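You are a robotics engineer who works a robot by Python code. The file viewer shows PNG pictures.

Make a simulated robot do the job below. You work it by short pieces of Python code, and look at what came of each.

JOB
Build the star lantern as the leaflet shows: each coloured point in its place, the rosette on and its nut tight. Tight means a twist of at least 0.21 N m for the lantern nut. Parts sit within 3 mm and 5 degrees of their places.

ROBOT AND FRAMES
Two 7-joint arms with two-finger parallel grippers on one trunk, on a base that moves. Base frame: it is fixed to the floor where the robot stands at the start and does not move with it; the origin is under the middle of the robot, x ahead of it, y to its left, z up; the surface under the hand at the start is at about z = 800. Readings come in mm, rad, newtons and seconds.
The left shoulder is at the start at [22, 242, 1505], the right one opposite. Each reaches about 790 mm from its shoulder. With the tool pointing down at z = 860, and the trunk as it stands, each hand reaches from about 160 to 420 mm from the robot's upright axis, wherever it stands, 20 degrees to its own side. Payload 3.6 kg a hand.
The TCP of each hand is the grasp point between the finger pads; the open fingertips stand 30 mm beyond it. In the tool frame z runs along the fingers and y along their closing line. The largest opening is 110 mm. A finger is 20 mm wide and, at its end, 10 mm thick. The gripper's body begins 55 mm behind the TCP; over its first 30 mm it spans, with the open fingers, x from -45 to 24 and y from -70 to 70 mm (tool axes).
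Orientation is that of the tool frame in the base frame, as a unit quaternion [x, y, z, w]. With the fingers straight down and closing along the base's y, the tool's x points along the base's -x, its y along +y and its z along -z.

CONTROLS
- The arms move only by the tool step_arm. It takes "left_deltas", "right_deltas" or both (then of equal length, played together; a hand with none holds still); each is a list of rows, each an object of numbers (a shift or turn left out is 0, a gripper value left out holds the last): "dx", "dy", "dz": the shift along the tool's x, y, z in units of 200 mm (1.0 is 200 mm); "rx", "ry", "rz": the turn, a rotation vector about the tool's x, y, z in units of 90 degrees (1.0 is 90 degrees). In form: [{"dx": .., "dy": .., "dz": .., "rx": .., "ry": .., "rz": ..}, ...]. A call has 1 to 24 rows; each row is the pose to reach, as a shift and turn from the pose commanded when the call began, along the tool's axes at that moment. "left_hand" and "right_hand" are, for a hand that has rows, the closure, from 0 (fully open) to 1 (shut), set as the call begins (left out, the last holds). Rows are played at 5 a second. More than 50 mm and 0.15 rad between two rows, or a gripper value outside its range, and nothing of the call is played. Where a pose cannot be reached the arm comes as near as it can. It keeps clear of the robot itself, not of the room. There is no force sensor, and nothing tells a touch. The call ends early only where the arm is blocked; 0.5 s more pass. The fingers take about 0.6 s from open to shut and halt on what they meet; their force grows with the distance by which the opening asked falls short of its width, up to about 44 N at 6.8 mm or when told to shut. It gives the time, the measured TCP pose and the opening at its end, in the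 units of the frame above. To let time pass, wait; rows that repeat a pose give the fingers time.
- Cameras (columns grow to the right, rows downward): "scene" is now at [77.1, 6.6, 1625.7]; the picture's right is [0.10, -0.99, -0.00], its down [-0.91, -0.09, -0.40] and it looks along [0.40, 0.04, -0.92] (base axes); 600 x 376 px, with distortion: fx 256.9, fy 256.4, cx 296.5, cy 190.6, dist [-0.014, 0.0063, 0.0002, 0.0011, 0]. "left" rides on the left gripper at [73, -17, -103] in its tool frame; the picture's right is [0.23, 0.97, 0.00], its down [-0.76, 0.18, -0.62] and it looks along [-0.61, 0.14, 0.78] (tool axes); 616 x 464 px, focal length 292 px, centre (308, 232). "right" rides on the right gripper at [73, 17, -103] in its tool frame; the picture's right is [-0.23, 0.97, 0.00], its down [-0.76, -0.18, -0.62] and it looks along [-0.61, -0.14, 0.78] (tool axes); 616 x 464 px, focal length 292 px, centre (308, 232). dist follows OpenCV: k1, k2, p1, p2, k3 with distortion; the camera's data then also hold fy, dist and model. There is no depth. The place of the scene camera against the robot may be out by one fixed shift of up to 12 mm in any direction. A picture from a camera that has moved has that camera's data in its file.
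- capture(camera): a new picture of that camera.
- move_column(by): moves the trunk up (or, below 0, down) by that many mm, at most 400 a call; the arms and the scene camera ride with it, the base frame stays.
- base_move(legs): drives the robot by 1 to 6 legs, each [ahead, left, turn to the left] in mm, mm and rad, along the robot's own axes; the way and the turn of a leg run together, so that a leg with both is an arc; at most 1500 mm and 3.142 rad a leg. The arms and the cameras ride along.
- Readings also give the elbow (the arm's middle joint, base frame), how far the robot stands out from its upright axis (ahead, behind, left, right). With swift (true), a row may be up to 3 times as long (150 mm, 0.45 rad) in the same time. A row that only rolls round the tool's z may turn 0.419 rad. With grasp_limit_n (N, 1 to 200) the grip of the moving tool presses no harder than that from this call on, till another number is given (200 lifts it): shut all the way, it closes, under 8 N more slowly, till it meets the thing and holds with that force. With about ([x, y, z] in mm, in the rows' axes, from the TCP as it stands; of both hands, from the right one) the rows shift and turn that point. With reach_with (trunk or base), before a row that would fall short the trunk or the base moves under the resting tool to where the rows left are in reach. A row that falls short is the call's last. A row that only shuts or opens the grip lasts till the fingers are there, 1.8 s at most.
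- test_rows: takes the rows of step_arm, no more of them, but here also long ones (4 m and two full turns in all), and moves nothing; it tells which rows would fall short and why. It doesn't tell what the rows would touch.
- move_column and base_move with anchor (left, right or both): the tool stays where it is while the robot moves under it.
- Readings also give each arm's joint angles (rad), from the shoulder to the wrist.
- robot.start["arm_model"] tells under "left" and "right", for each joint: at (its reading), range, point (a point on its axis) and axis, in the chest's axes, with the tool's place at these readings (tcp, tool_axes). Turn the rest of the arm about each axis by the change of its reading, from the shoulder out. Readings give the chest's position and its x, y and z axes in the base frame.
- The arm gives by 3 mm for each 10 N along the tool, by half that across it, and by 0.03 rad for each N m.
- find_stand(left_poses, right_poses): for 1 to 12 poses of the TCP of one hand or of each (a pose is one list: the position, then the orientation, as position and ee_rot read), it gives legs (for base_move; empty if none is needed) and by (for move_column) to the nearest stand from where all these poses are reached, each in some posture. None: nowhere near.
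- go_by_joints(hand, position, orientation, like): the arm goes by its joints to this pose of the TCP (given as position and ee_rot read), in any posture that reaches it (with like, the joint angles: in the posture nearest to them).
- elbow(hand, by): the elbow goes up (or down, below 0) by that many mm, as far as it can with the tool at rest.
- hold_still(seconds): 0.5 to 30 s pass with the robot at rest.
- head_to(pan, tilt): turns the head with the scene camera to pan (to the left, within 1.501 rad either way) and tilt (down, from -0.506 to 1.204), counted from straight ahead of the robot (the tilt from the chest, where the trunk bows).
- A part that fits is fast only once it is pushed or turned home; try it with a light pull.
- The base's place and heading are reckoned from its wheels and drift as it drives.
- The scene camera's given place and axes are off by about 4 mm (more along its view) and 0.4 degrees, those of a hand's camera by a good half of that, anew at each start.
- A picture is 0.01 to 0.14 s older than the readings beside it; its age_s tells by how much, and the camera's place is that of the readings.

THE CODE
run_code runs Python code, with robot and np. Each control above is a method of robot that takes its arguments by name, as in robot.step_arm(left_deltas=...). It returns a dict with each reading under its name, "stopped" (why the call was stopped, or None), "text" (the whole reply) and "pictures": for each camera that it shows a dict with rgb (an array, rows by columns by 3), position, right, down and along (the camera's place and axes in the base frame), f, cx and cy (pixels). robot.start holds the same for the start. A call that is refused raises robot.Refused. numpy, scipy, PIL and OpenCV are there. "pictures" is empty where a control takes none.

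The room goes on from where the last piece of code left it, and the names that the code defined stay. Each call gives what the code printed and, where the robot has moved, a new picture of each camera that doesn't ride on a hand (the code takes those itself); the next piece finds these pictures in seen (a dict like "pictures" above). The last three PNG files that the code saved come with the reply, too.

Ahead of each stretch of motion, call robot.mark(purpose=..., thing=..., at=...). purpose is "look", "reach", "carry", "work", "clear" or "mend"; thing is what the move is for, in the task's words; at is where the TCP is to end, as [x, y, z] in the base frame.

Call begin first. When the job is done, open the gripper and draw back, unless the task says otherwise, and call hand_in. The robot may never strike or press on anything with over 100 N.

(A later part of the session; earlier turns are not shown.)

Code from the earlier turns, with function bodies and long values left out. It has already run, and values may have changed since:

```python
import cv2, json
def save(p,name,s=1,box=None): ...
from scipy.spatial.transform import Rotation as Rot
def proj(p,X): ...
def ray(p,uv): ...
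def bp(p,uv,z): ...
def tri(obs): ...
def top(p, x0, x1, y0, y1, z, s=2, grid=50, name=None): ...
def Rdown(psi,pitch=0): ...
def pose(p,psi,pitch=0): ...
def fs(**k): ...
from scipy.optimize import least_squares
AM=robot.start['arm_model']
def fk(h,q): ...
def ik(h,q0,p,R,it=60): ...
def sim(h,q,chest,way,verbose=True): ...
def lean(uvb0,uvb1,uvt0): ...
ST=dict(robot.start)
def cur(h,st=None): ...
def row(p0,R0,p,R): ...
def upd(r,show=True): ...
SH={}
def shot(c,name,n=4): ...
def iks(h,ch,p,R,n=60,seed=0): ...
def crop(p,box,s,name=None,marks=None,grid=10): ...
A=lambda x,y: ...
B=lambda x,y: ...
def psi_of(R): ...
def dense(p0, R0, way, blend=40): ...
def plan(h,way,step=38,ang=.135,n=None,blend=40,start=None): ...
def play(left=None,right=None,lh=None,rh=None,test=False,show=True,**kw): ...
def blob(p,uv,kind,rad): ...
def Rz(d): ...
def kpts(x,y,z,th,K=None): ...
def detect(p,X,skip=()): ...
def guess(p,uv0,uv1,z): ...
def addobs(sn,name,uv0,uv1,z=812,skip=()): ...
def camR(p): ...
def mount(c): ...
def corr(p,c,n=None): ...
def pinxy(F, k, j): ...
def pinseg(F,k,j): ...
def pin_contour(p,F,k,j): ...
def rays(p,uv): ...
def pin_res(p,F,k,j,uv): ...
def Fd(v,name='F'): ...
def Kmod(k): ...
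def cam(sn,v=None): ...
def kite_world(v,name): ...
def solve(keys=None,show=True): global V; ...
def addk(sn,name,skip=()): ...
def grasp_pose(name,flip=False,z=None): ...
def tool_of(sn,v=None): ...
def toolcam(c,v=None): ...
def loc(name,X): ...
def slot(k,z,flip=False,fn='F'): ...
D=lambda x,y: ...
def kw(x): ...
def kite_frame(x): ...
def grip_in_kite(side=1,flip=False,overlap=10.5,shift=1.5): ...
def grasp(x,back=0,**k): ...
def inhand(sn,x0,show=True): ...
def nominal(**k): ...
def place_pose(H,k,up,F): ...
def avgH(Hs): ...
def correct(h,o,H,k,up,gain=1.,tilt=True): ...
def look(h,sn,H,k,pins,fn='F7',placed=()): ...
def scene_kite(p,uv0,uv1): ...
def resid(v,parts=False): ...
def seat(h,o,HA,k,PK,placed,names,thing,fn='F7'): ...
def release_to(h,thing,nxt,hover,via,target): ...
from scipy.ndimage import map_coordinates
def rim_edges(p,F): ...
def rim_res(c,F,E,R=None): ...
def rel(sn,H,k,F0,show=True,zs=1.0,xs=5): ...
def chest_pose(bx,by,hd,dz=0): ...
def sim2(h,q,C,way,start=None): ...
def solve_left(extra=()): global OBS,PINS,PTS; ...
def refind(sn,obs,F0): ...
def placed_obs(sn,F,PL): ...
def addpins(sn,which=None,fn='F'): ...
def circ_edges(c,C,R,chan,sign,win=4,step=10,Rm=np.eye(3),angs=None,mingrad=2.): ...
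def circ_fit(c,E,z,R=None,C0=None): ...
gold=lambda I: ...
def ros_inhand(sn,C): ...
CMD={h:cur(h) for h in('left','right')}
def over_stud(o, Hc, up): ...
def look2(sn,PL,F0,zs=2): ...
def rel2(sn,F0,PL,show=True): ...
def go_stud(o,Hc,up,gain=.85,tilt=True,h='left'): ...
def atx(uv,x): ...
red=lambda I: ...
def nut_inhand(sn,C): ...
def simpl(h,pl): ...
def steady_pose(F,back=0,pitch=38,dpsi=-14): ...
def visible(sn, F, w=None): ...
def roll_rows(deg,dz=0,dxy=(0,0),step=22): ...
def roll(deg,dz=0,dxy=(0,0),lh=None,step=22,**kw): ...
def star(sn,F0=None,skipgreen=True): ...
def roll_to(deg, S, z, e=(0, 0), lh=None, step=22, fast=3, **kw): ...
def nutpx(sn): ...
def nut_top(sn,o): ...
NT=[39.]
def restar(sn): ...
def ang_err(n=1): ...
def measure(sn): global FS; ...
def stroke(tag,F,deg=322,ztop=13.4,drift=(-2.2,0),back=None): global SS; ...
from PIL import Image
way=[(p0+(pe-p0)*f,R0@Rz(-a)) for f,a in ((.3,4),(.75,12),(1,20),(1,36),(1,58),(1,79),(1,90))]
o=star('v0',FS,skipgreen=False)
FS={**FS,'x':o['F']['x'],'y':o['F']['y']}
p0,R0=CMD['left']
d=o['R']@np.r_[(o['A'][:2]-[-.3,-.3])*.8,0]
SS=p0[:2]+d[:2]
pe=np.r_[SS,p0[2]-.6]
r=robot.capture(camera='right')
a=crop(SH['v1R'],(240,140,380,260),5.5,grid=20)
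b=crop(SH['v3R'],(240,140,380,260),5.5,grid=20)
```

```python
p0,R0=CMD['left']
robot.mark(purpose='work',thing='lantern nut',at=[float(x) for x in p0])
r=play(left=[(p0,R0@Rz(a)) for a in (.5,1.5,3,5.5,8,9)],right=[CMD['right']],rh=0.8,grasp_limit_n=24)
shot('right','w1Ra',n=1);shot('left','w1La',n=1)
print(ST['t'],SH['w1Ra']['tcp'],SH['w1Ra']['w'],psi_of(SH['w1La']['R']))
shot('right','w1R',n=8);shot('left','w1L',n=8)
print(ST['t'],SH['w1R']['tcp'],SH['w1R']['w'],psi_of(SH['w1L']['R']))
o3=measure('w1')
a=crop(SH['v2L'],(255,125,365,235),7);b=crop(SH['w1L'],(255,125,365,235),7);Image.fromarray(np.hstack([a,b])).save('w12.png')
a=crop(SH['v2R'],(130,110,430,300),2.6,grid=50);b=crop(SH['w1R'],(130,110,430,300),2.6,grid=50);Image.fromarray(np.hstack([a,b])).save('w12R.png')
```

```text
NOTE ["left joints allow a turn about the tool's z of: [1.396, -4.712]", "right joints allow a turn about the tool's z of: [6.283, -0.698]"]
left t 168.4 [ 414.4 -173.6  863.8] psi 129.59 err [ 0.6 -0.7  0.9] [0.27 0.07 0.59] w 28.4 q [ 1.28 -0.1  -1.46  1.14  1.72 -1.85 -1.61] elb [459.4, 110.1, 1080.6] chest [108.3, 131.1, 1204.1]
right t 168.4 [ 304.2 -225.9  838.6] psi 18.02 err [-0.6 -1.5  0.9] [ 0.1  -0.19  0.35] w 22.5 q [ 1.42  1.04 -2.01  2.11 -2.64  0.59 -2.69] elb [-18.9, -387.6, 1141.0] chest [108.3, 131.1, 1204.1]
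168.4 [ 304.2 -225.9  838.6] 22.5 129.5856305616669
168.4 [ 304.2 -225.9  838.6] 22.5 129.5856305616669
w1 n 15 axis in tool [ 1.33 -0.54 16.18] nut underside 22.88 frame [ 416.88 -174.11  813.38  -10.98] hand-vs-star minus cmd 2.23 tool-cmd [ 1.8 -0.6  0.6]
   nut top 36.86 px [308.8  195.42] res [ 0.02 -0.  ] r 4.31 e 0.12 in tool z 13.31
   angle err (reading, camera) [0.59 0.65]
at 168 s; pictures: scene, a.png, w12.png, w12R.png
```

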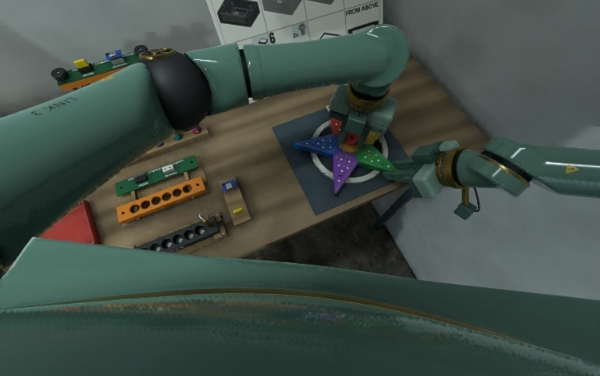

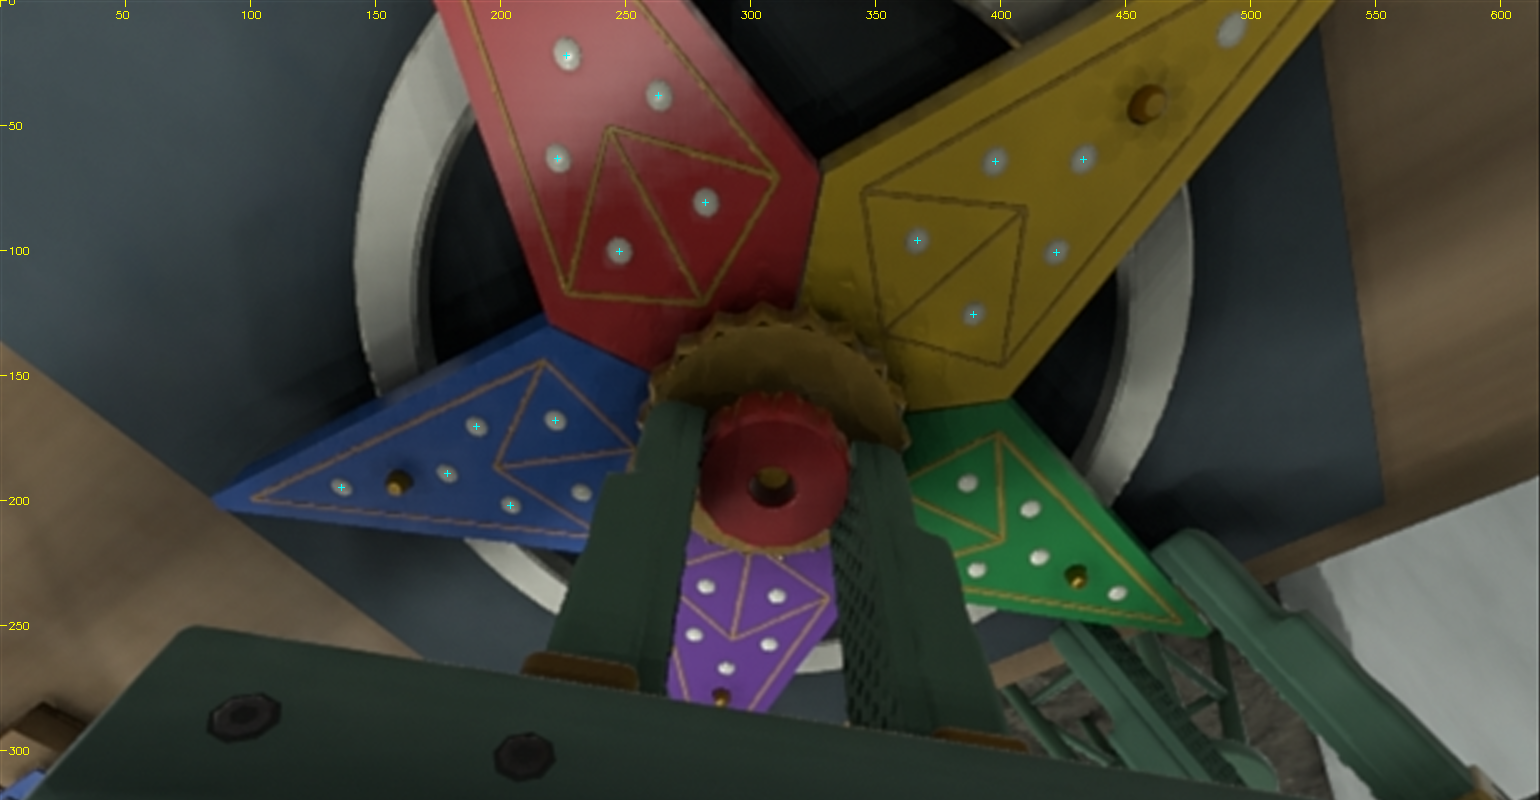

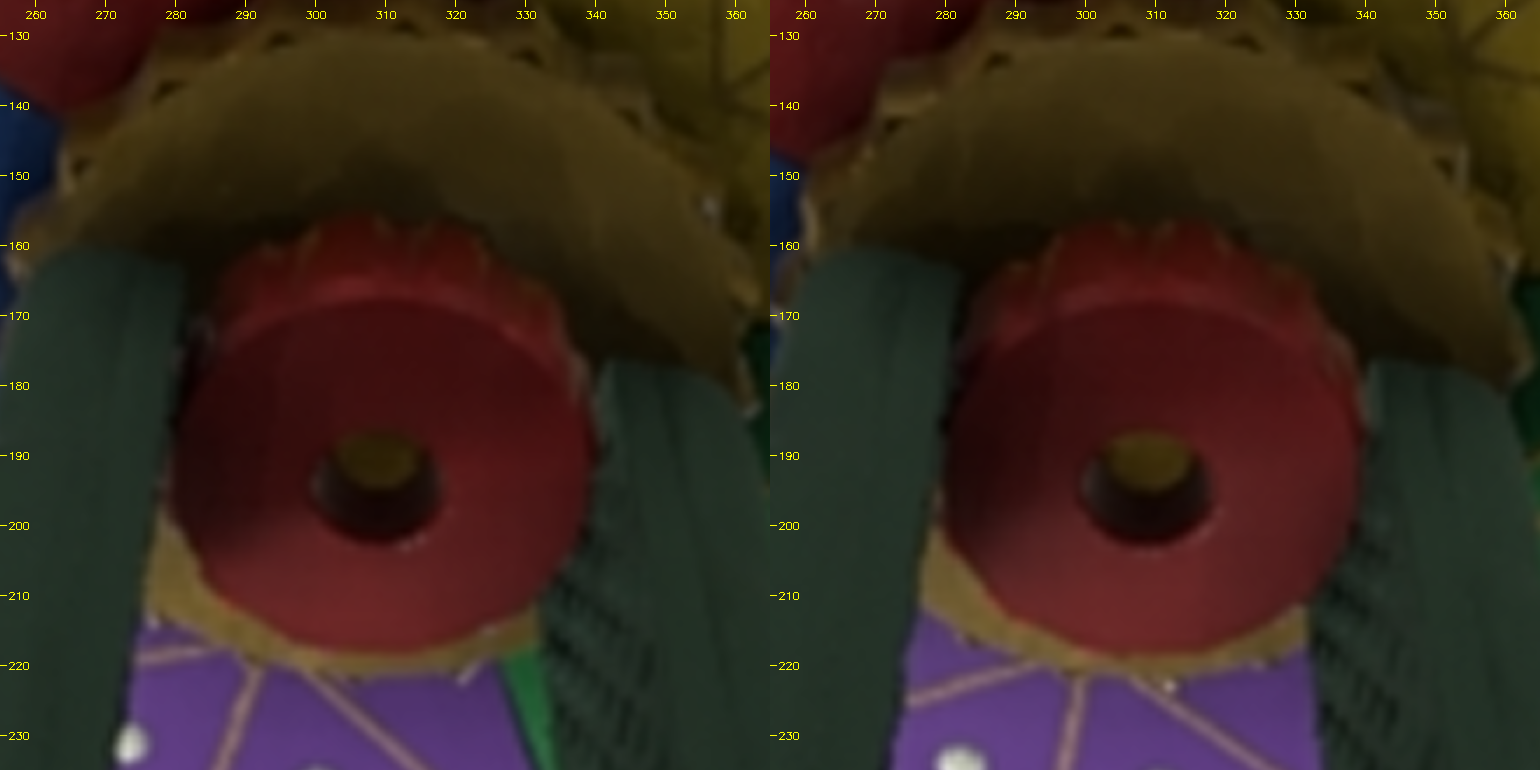

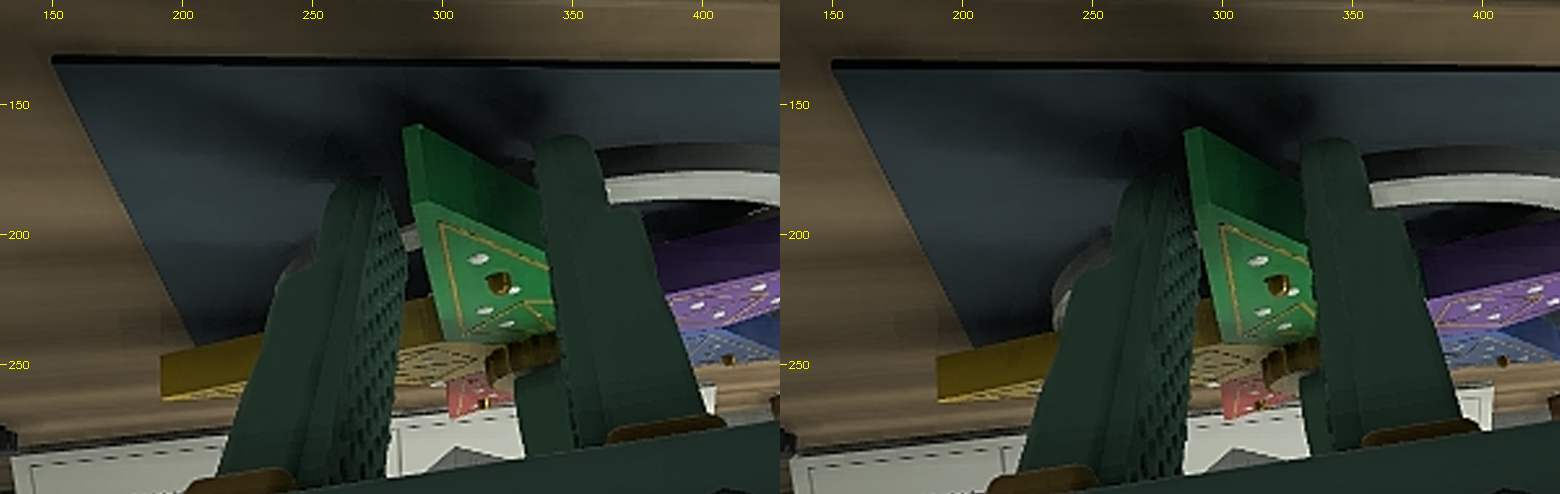

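```python
p0,R0=CMD['left']
robot.mark(purpose='work',thing='lantern nut',at=[float(x) for x in p0])
r=play(left=[(p0,R0@Rz(a)) for a in (.3,1.2,3.5,6.5,9.5,11)],lh=1,grasp_limit_n=38)
shot('right','w2R',n=8);shot('left','w2L',n=8)
print(ST['t'],SH['w2R']['tcp'],SH['w2R']['w'],psi_of(SH['w2L']['R']))
FS={**FS,'th':-11.0}
o4=measure('w2')
a=crop(SH['w1L'],(255,125,365,235),7);b=crop(SH['w2L'],(255,125,365,235),7);Image.fromarray(np.hstack([a,b])).save('w12.png')
a=crop(SH['w1R'],(130,110,430,300),2.6,grid=50);b=crop(SH['w2R'],(130,110,430,300),2.6,grid=50);Image.fromarray(np.hstack([a,b])).save('w12R.png')
```

```text
NOTE ["left joints allow a turn about the tool's z of: [1.047, -4.887]"]
left t 169.9 [ 415.6 -174.2  863.1] psi 118.66 err [ 1.8 -1.3  0.2] [0.27 0.05 0.66] w 28.1 q [ 1.28 -0.1  -1.45  1.13  1.71 -1.86 -1.81] elb [458.8, 111.6, 1077.8] chest [108.4, 131.4, 1204.1]
169.9 [ 303.7 -224.4  839.1] 22.6 118.66220168030205
w2 n 15 axis in tool [ 1.35 -0.49 16.2 ] nut underside 22.90 frame [ 416.59 -175.52  815.17  -12.2 ] hand-vs-star minus cmd 1.94 tool-cmd [ 1.7 -1.7  2.5]
   nut top 37.42 px [308.98 196.  ] res [-0.03  0.  ] r 4.12 e 0.19 in tool z 12.79
   angle err (reading, camera) [0.66 0.74]
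at 170 s; pictures: scene, a.png, w12.png, w12R.png
```

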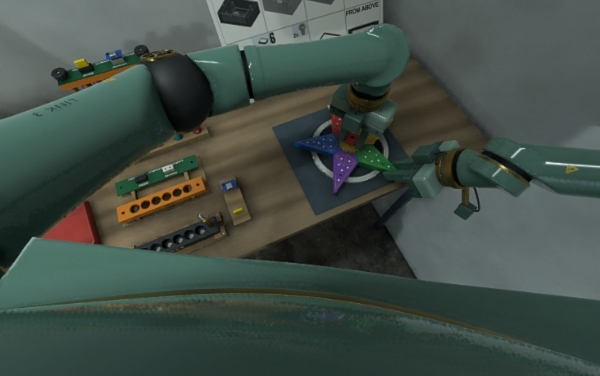

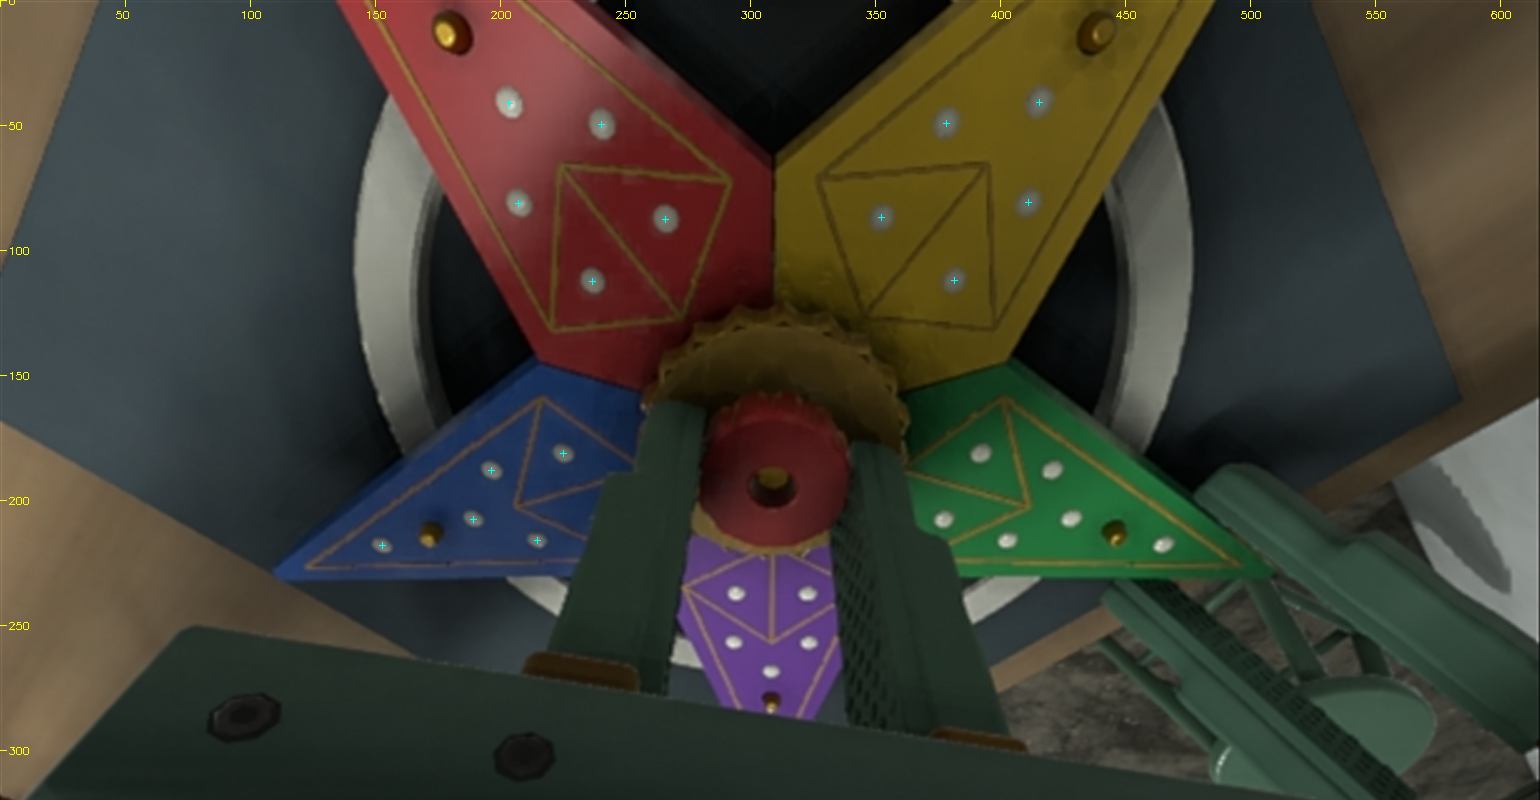

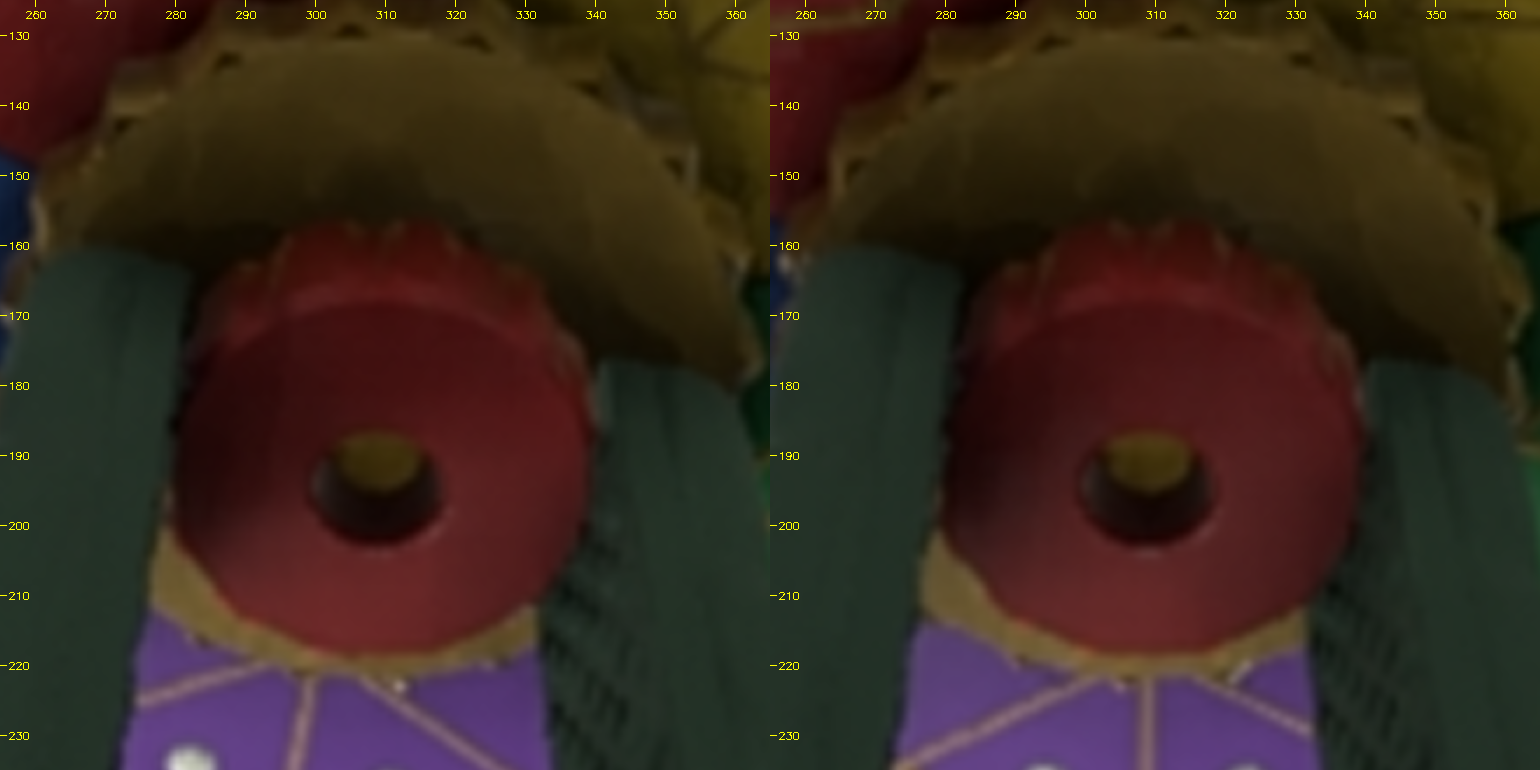

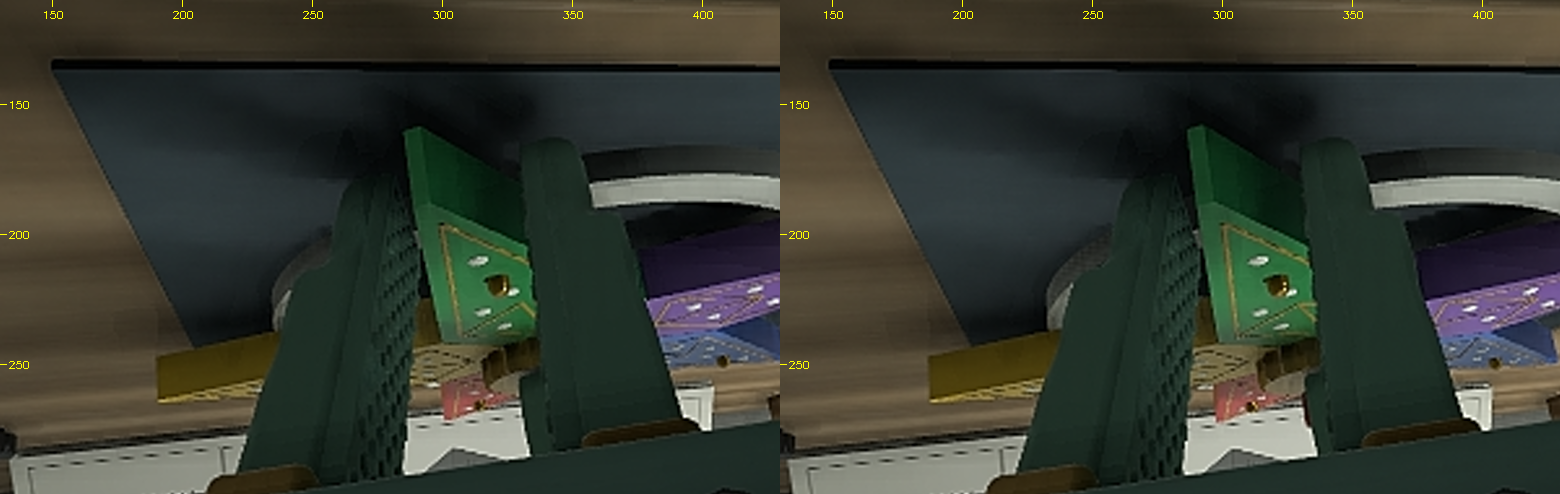

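```python
robot.mark(purpose='clear',thing='lantern nut',at=[float(x) for x in CMD['left'][0]])
r=play(left=[CMD['left']],right=[CMD['right']],lh=0.56,rh=0.62)
shot('right','w3R',n=8);shot('left','w3L',n=8)
FS={**FS,'th':-12.0}
o5=measure('w3')
for a,b in (('w2L','w3L'),('w2R','w3R')):
    print(a,'spring-back',(SH[b]['tcp']-SH[a]['tcp']).round(2),np.degrees(Rot.from_matrix(SH[b]['R']@SH[a]['R'].T).as_rotvec()).round(2))
a=crop(SH['w2L'],(255,125,365,235),7);b=crop(SH['w3L'],(255,125,365,235),7);Image.fromarray(np.hstack([a,b])).save('w12.png')
a=crop(SH['w2R'],(130,110,430,300),2.6,grid=50);b=crop(SH['w3R'],(130,110,430,300),2.6,grid=50);Image.fromarray(np.hstack([a,b])).save('w12R.png')
```

```text
NOTE ["left joints allow a turn about the tool's z of: [1.047, -4.887]", "right joints allow a turn about the tool's z of: [6.283, -0.698]"]
left t 170.4 [ 414.7 -175.6  862.2] psi 118.15 err [ 0.9 -2.7 -0.7] [0.17 0.11 0.15] w 47.8 q [ 1.28 -0.1  -1.45  1.13  1.71 -1.86 -1.81] elb [459.8, 109.5, 1076.3] chest [108.4, 131.2, 1204.0]
right t 170.4 [ 304.4 -225.5  836.6] psi 17.80 err [-0.4 -1.1 -1.1] [ 0.06 -0.2   0.1 ] w 41.3 q [ 1.42  1.04 -2.01  2.11 -2.64  0.59 -2.69] elb [-17.1, -385.5, 1138.5] chest [108.4, 131.2, 1204.0]
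w3 n 14 axis in tool [ 1.77 -1.29 15.57] nut underside 22.27 frame [ 416.79 -175.01  812.97  -12.09] hand-vs-star minus cmd 0.37 tool-cmd [ 1.  -1.2 -0.4]
   nut top 37.27 px [307.74 195.47] res [-0.26 -0.  ] r 4.07 e 0.16 in tool z 12.30
   angle err (reading, camera) [0.15 0.28]
w2L spring-back [-0.9 -1.4 -0.9] [-0.1   0.06 -0.51]
w2R spring-back [ 0.7 -1.1 -2.5] [-0.04 -0.01 -0.25]
at 170 s; pictures: scene, a.png, w12.png, w12R.png
```

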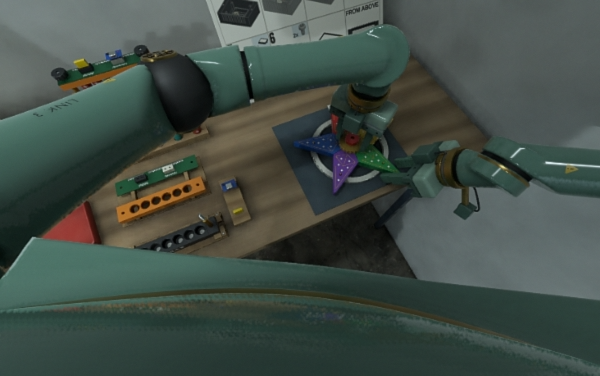

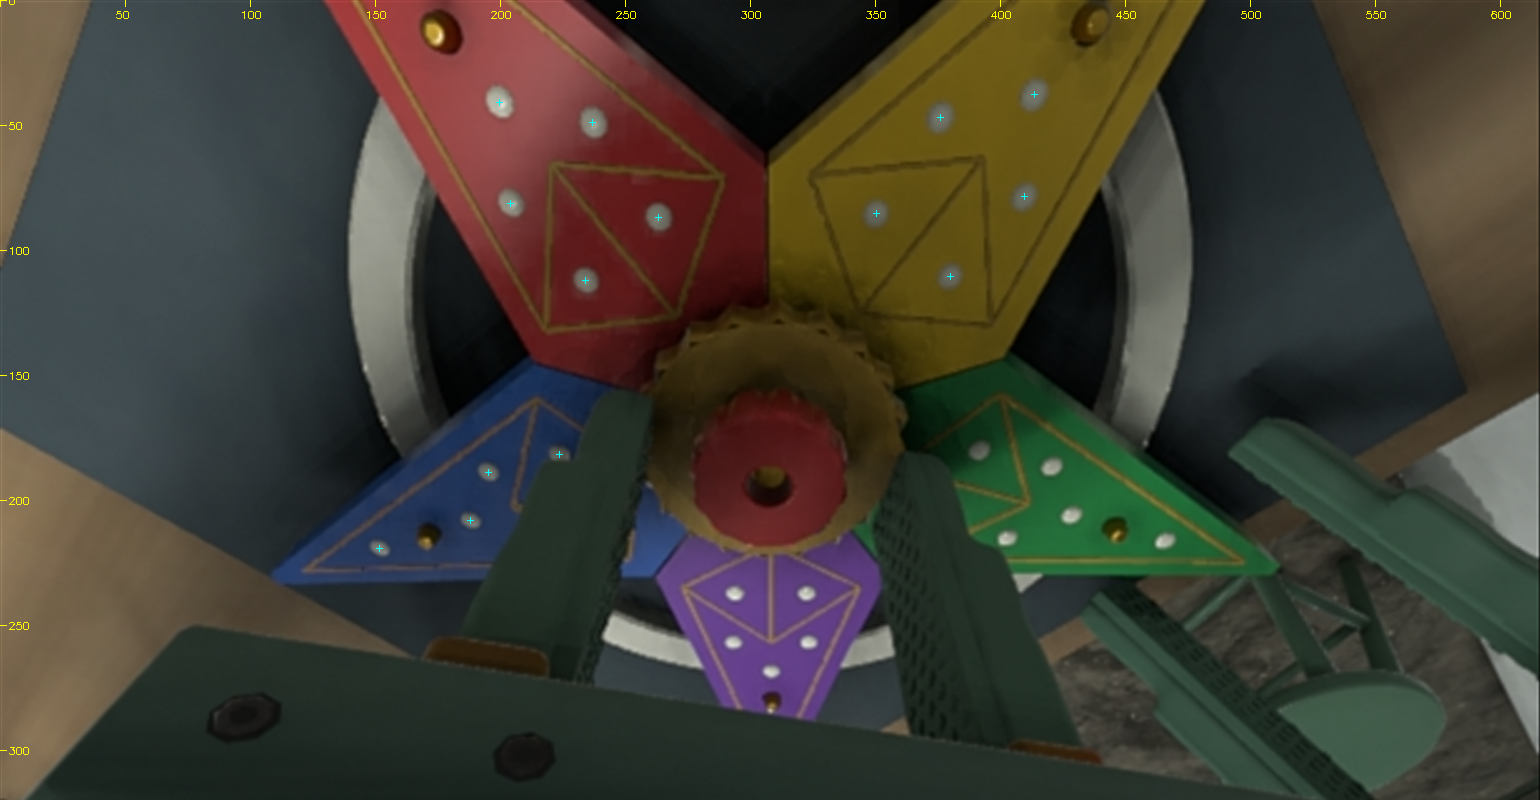

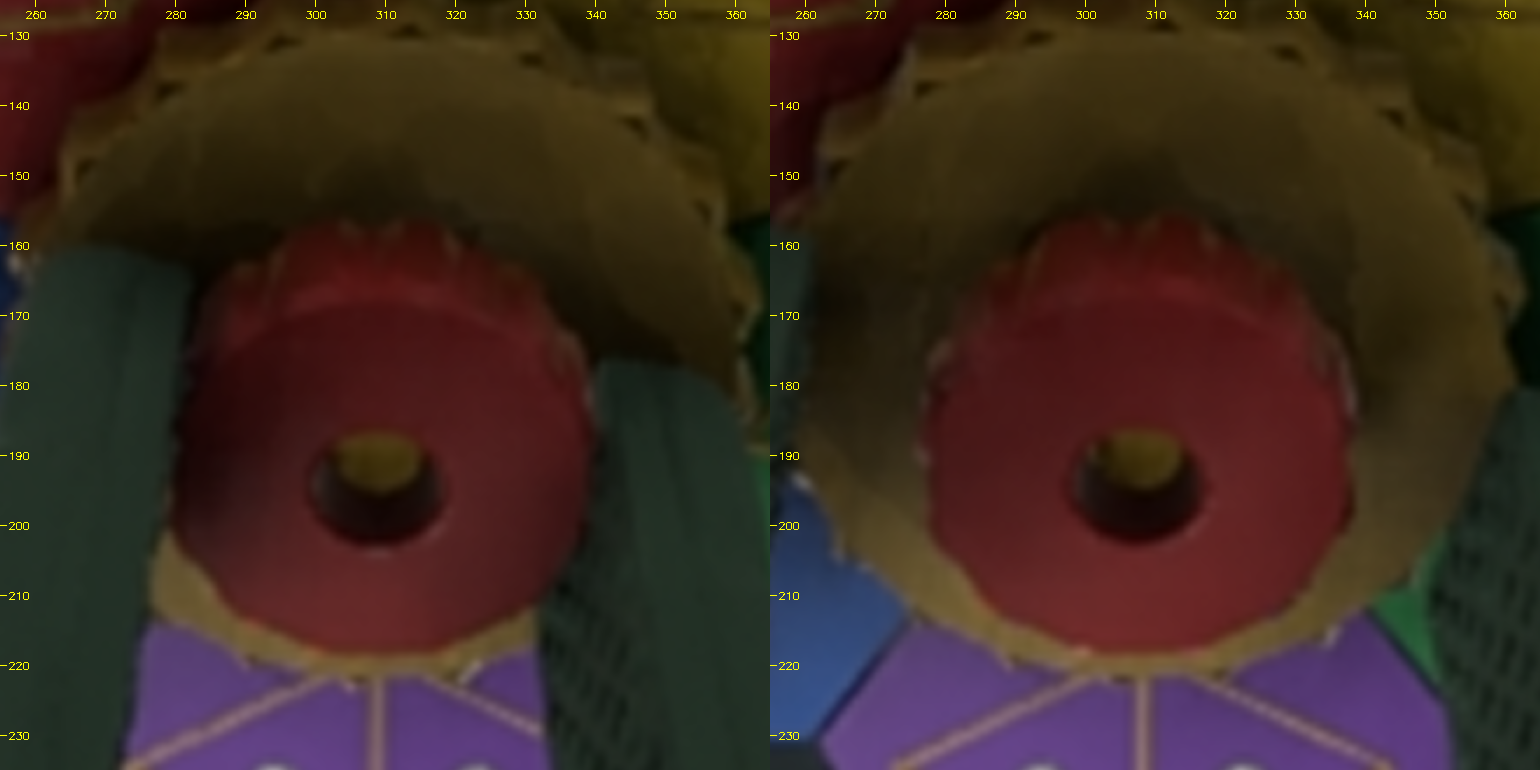

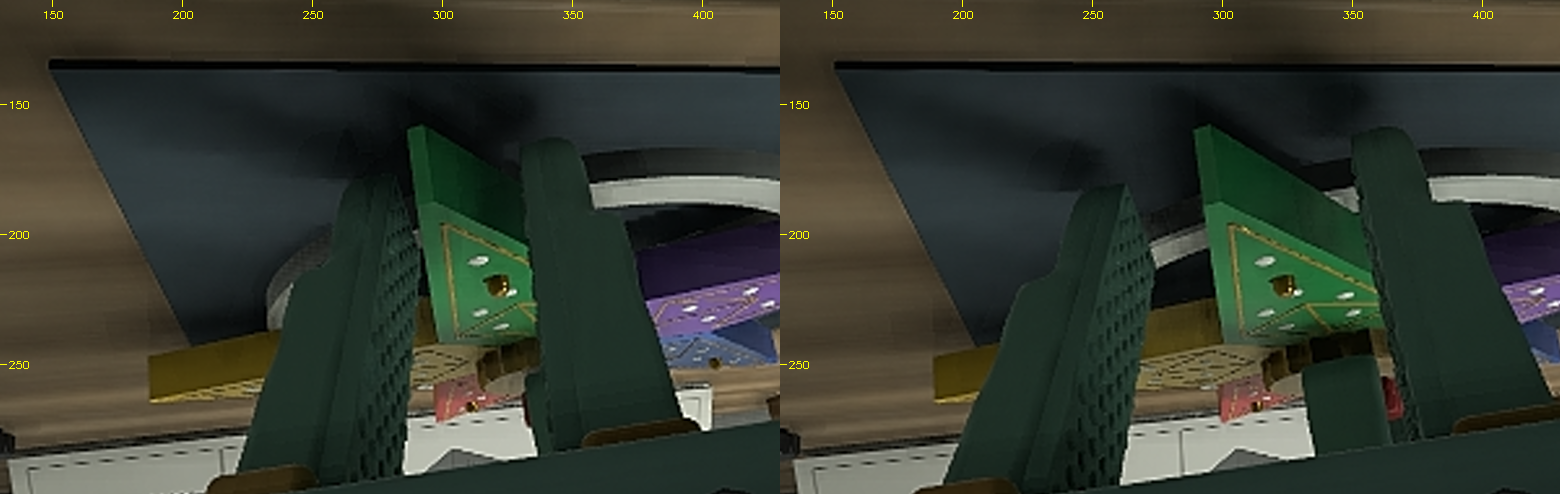

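```python
def campose(p):
    return np.array(p['position'],float),np.array([p['right'],p['down'],p['along']],float).T
def align(na,nb,regs,pivot,blur=1.0,prior=(3,3,3,.5,.5,2)):
    pa,pb=SH[na],SH[nb];C,Rc=campose(pa);f,cx,cy=pa['f'],pa['cx'],pa['cy']
    Ia=cv2.GaussianBlur(pa['rgb'].astype(np.float32).mean(2),(0,0),blur);Ib=cv2.GaussianBlur(pb['rgb'].astype(np.float32).mean(2),(0,0),blur)
    hp=lambda I:I-cv2.GaussianBlur(I,(0,0),5)
    Ia,Ib=hp(Ia),hp(Ib);U=[];Xs=[]
    for (x0,y0,x1,y1),(ax,val) in regs:
        u,v=np.meshgrid(np.arange(x0,x1),np.arange(y0,y1));u=u.ravel();v=v.ravel()
        d=np.c_[(u-cx)/f,(v-cy)/f,np.ones(len(u))]@Rc.T;t=(val-C[ax])/d[:,ax];Xs.append(C+d*t[:,None]);U.append(np.c_[u,v])
    U=np.vstack(U);X=np.vstack(Xs);ref=Ia[U[:,1],U[:,0]]
    def res(x):
        dR=Rot.from_rotvec(np.radians(x[3:6])).as_matrix();C2=pivot+x[:3]+dR@(C-pivot);Y=(X-C2)@(dR@Rc)
        return np.r_[map_coordinates(Ib,[cy+f*Y[:,1]/Y[:,2],cx+f*Y[:,0]/Y[:,2]],order=1,mode='nearest')*x[6]-ref,x[:6]/np.array(prior)*3]
    s=least_squares(res,np.r_[np.zeros(6),1],loss='soft_l1',f_scale=1.0,diff_step=None,x_scale=[1,1,1,.3,.3,.3,1],jac=lambda x:np.array([(res(x+e*.01)-res(x-e*.01))/.02 for e in np.eye(7)]).T)
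    print(na,nb,'shift',s.x[:3].round(2),'rot',s.x[3:6].round(3),'gain %.2f rms %.2f'%(s.x[6],np.sqrt((s.fun**2).mean())));return s.x
T_=(2,804.)
regL=[((6,150,95,240),T_),((6,6,60,120),T_),((515,6,610,140),T_)]
align('w2L','w3L',regL,SH['w2L']['tcp'])
regR=[((10,70,600,150),T_),((10,150,185,262),T_),((200,6,600,14),(2,0.)),((420,14,600,36),(2,0.))]
regR=[((10,125,600,142),T_),((10,142,185,262),T_),((200,4,600,10),(2,0.)),((420,10,600,34),(2,0.))]
for a,b in (('v1R','v2R'),('v2R','w1R'),('v2R','w2R'),('w3R','w1R'),('w3R','w2R'),('w3R','v2R'),('w3R','v1R'),('w3R','u0R')):
    align(a,b,regR,SH[a]['tcp'])
im=Image.fromarray(SH['w3R']['rgb']); im.resize((1232,928),Image.LANCZOS).save('w3R2.png')
```

```text
w2L w3L shift [-0.91 -0.12 -0.66] rot [ 0.081  0.062 -0.614] gain 0.99 rms 0.48
v1R v2R shift [ 0.29 -0.13  0.35] rot [ 0.081 -0.054  0.005] gain 0.99 rms 1.03
v2R w1R shift [-0.72  0.28 -0.21] rot [0.138 0.039 0.11 ] gain 1.05 rms 0.97
v2R w2R shift [-0.82  0.67 -0.16] rot [0.126 0.094 0.146] gain 1.00 rms 1.07
w3R w1R shift [-0.64  0.7   0.54] rot [ 0.022 -0.048  0.221] gain 1.03 rms 1.38
w3R w2R shift [-0.6   1.03  0.48] rot [0.008 0.001 0.264] gain 1.00 rms 1.39
w3R v2R shift [0.25 0.37 0.64] rot [-0.129 -0.095  0.13 ] gain 1.00 rms 1.28
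w3R v1R shift [ 0.41  0.33 -0.03] rot [-0.216 -0.058  0.154] gain 1.02 rms 1.40
w3R u0R shift [-2.74 -0.99 -0.19] rot [-0.332  0.402  0.036] gain 1.05 rms 1.66
at 170 s; pictures: w3R2.png
```

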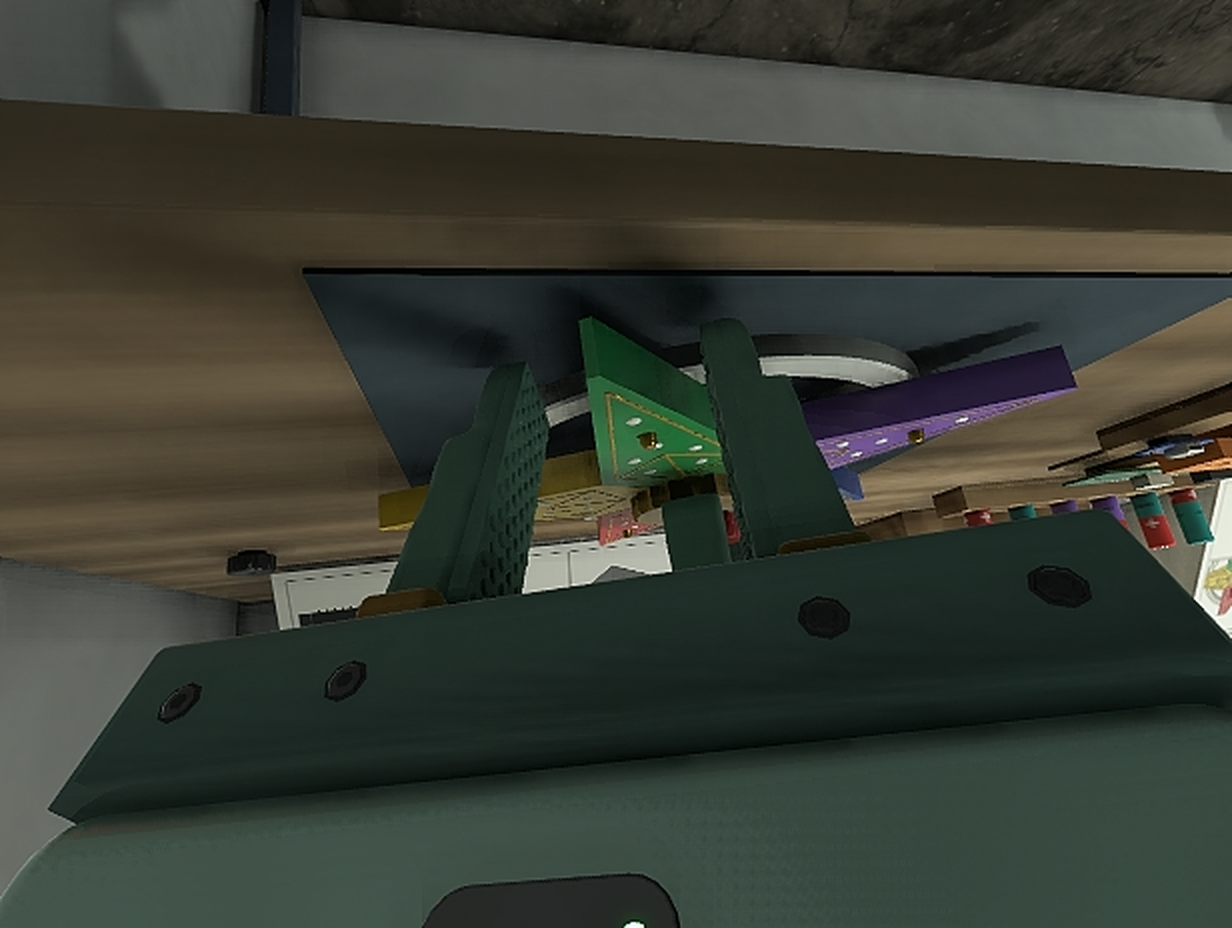

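```python
pl_,Rl_=CMD['left'];pr_,Rr_=CMD['right']
L=plan('left',[(pl_+[0,0,115],Rl_)],n=6)
Rg=plan('right',[(pr_-Rr_[:,2]*85+[0,8,10],Rr_)],n=6)
t=play(left=L,right=Rg,test=True);print(t)
```

```text
every row is in reach
at 170 s; pictures: scene
```

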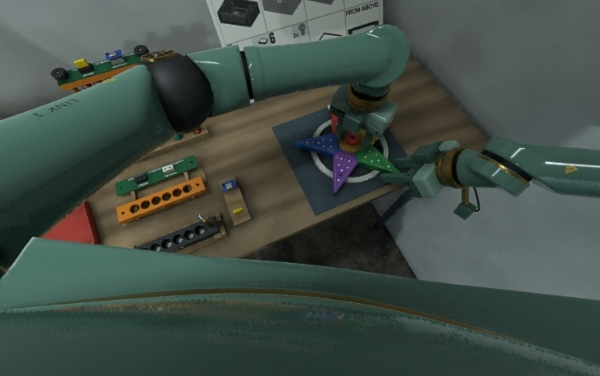

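```python
cp,cR=chest_pose(73,159,np.degrees(-0.603));cp=np.array(ST['chest position'])
q0=np.array(ST['right_joint angles'])
for d in ([0,0,0],[-47,-7,79],[-20,0,80],[-10,0,90],[0,0,90],[-25,15,80]):
    q=q0
    for s in np.linspace(0,1,5)[1:]:
        q,e,pts=ik('right',q,cR.T@(pr_+np.array(d)*s-cp),cR.T@Rr_)
    print(d,q.round(2),round(e,2),'elbow',(cR@pts[3]+cp).round(),'wrist',(cR@pts[5]+cp).round())
print(AM['right']['range'])
```

```text
[0, 0, 0] [ 1.41  1.03 -2.01  2.11 -2.64  0.6  -2.68] 0.03 elbow [ -16. -386. 1138.] wrist [ 198. -258.  991.]
[-47, -7, 79] [ 1.72  1.28 -2.14  2.37 -2.43  0.69 -2.89] 0.01 elbow [ -85. -383. 1188.] wrist [ 151. -265. 1070.]
[-20, 0, 80] [ 1.68  1.18 -2.08  2.32 -2.45  0.72 -2.82] 0.0 elbow [ -54. -389. 1185.] wrist [ 178. -258. 1071.]
[-10, 0, 90] [ 1.72  1.15 -2.07  2.31 -2.4   0.73 -2.83] 0.0 elbow [ -45. -390. 1191.] wrist [ 188. -258. 1081.]
[0, 0, 90] [ 1.72  1.12 -2.06  2.29 -2.39  0.73 -2.82] 0.0 elbow [ -34. -391. 1191.] wrist [ 198. -258. 1081.]
[-25, 15, 80] [ 1.63  1.18 -2.04  2.37 -2.53  0.77 -2.77] 0.0 elbow [ -53. -389. 1179.] wrist [ 173. -243. 1071.]
[[-1.15192, 2.96706], [-0.40143, 2.56563], [-2.56563, 2.56563], [0.03491, 2.51327], [-2.86234, 2.86234], [-2.86234, 2.86234], [-3.00197, 3.00197]]
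at 170 s; pictures: none, as the robot has not moved
```

```python
Rg=plan('right',[(pr_+[-35,-5,78],Rr_)],n=6)
robot.mark(purpose='clear',thing='star lantern',at=[float(x) for x in L[-1][0]])
r=play(left=L,right=Rg)
shot('left','zL',n=8);shot('right','zR',n=8);shot('scene','zS',n=8)
crop(SH['zL'],(0,0,616,320),2.5,'zL.png',grid=50)
crop(SH['zR'],(100,120,616,330),3,'zR.png',grid=50)
crop(SH['zS'],(250,70,450,230),6,'zS.png',grid=20)
```

```text
NOTE ["left joints allow a turn about the tool's z of: [1.745, -5.236]", "right joints allow a turn about the tool's z of: [6.283, -0.349]"]
left t 172.0 [ 411.1 -173.2  978.7] psi 118.15 err [-2.7 -0.3  0.8] [0.27 0.05 0.15] w 47.8 q [ 1.5  -0.07 -1.4   1.28  2.02 -2.08 -1.6 ] elb [482.3, 105.0, 1143.7] chest [108.2, 131.2, 1204.0]
right t 172.0 [ 270.  -228.9  915. ] psi 17.80 err [ 0.2  0.5 -0.7] [ 0.06 -0.2   0.1 ] w 41.3 q [ 1.64  1.25 -2.05  2.35 -2.43  0.72 -2.89] elb [-72.3, -386.3, 1179.6] chest [108.2, 131.2, 1204.0]
at 172 s; pictures: scene, zL.png, zR.png, zS.png
```

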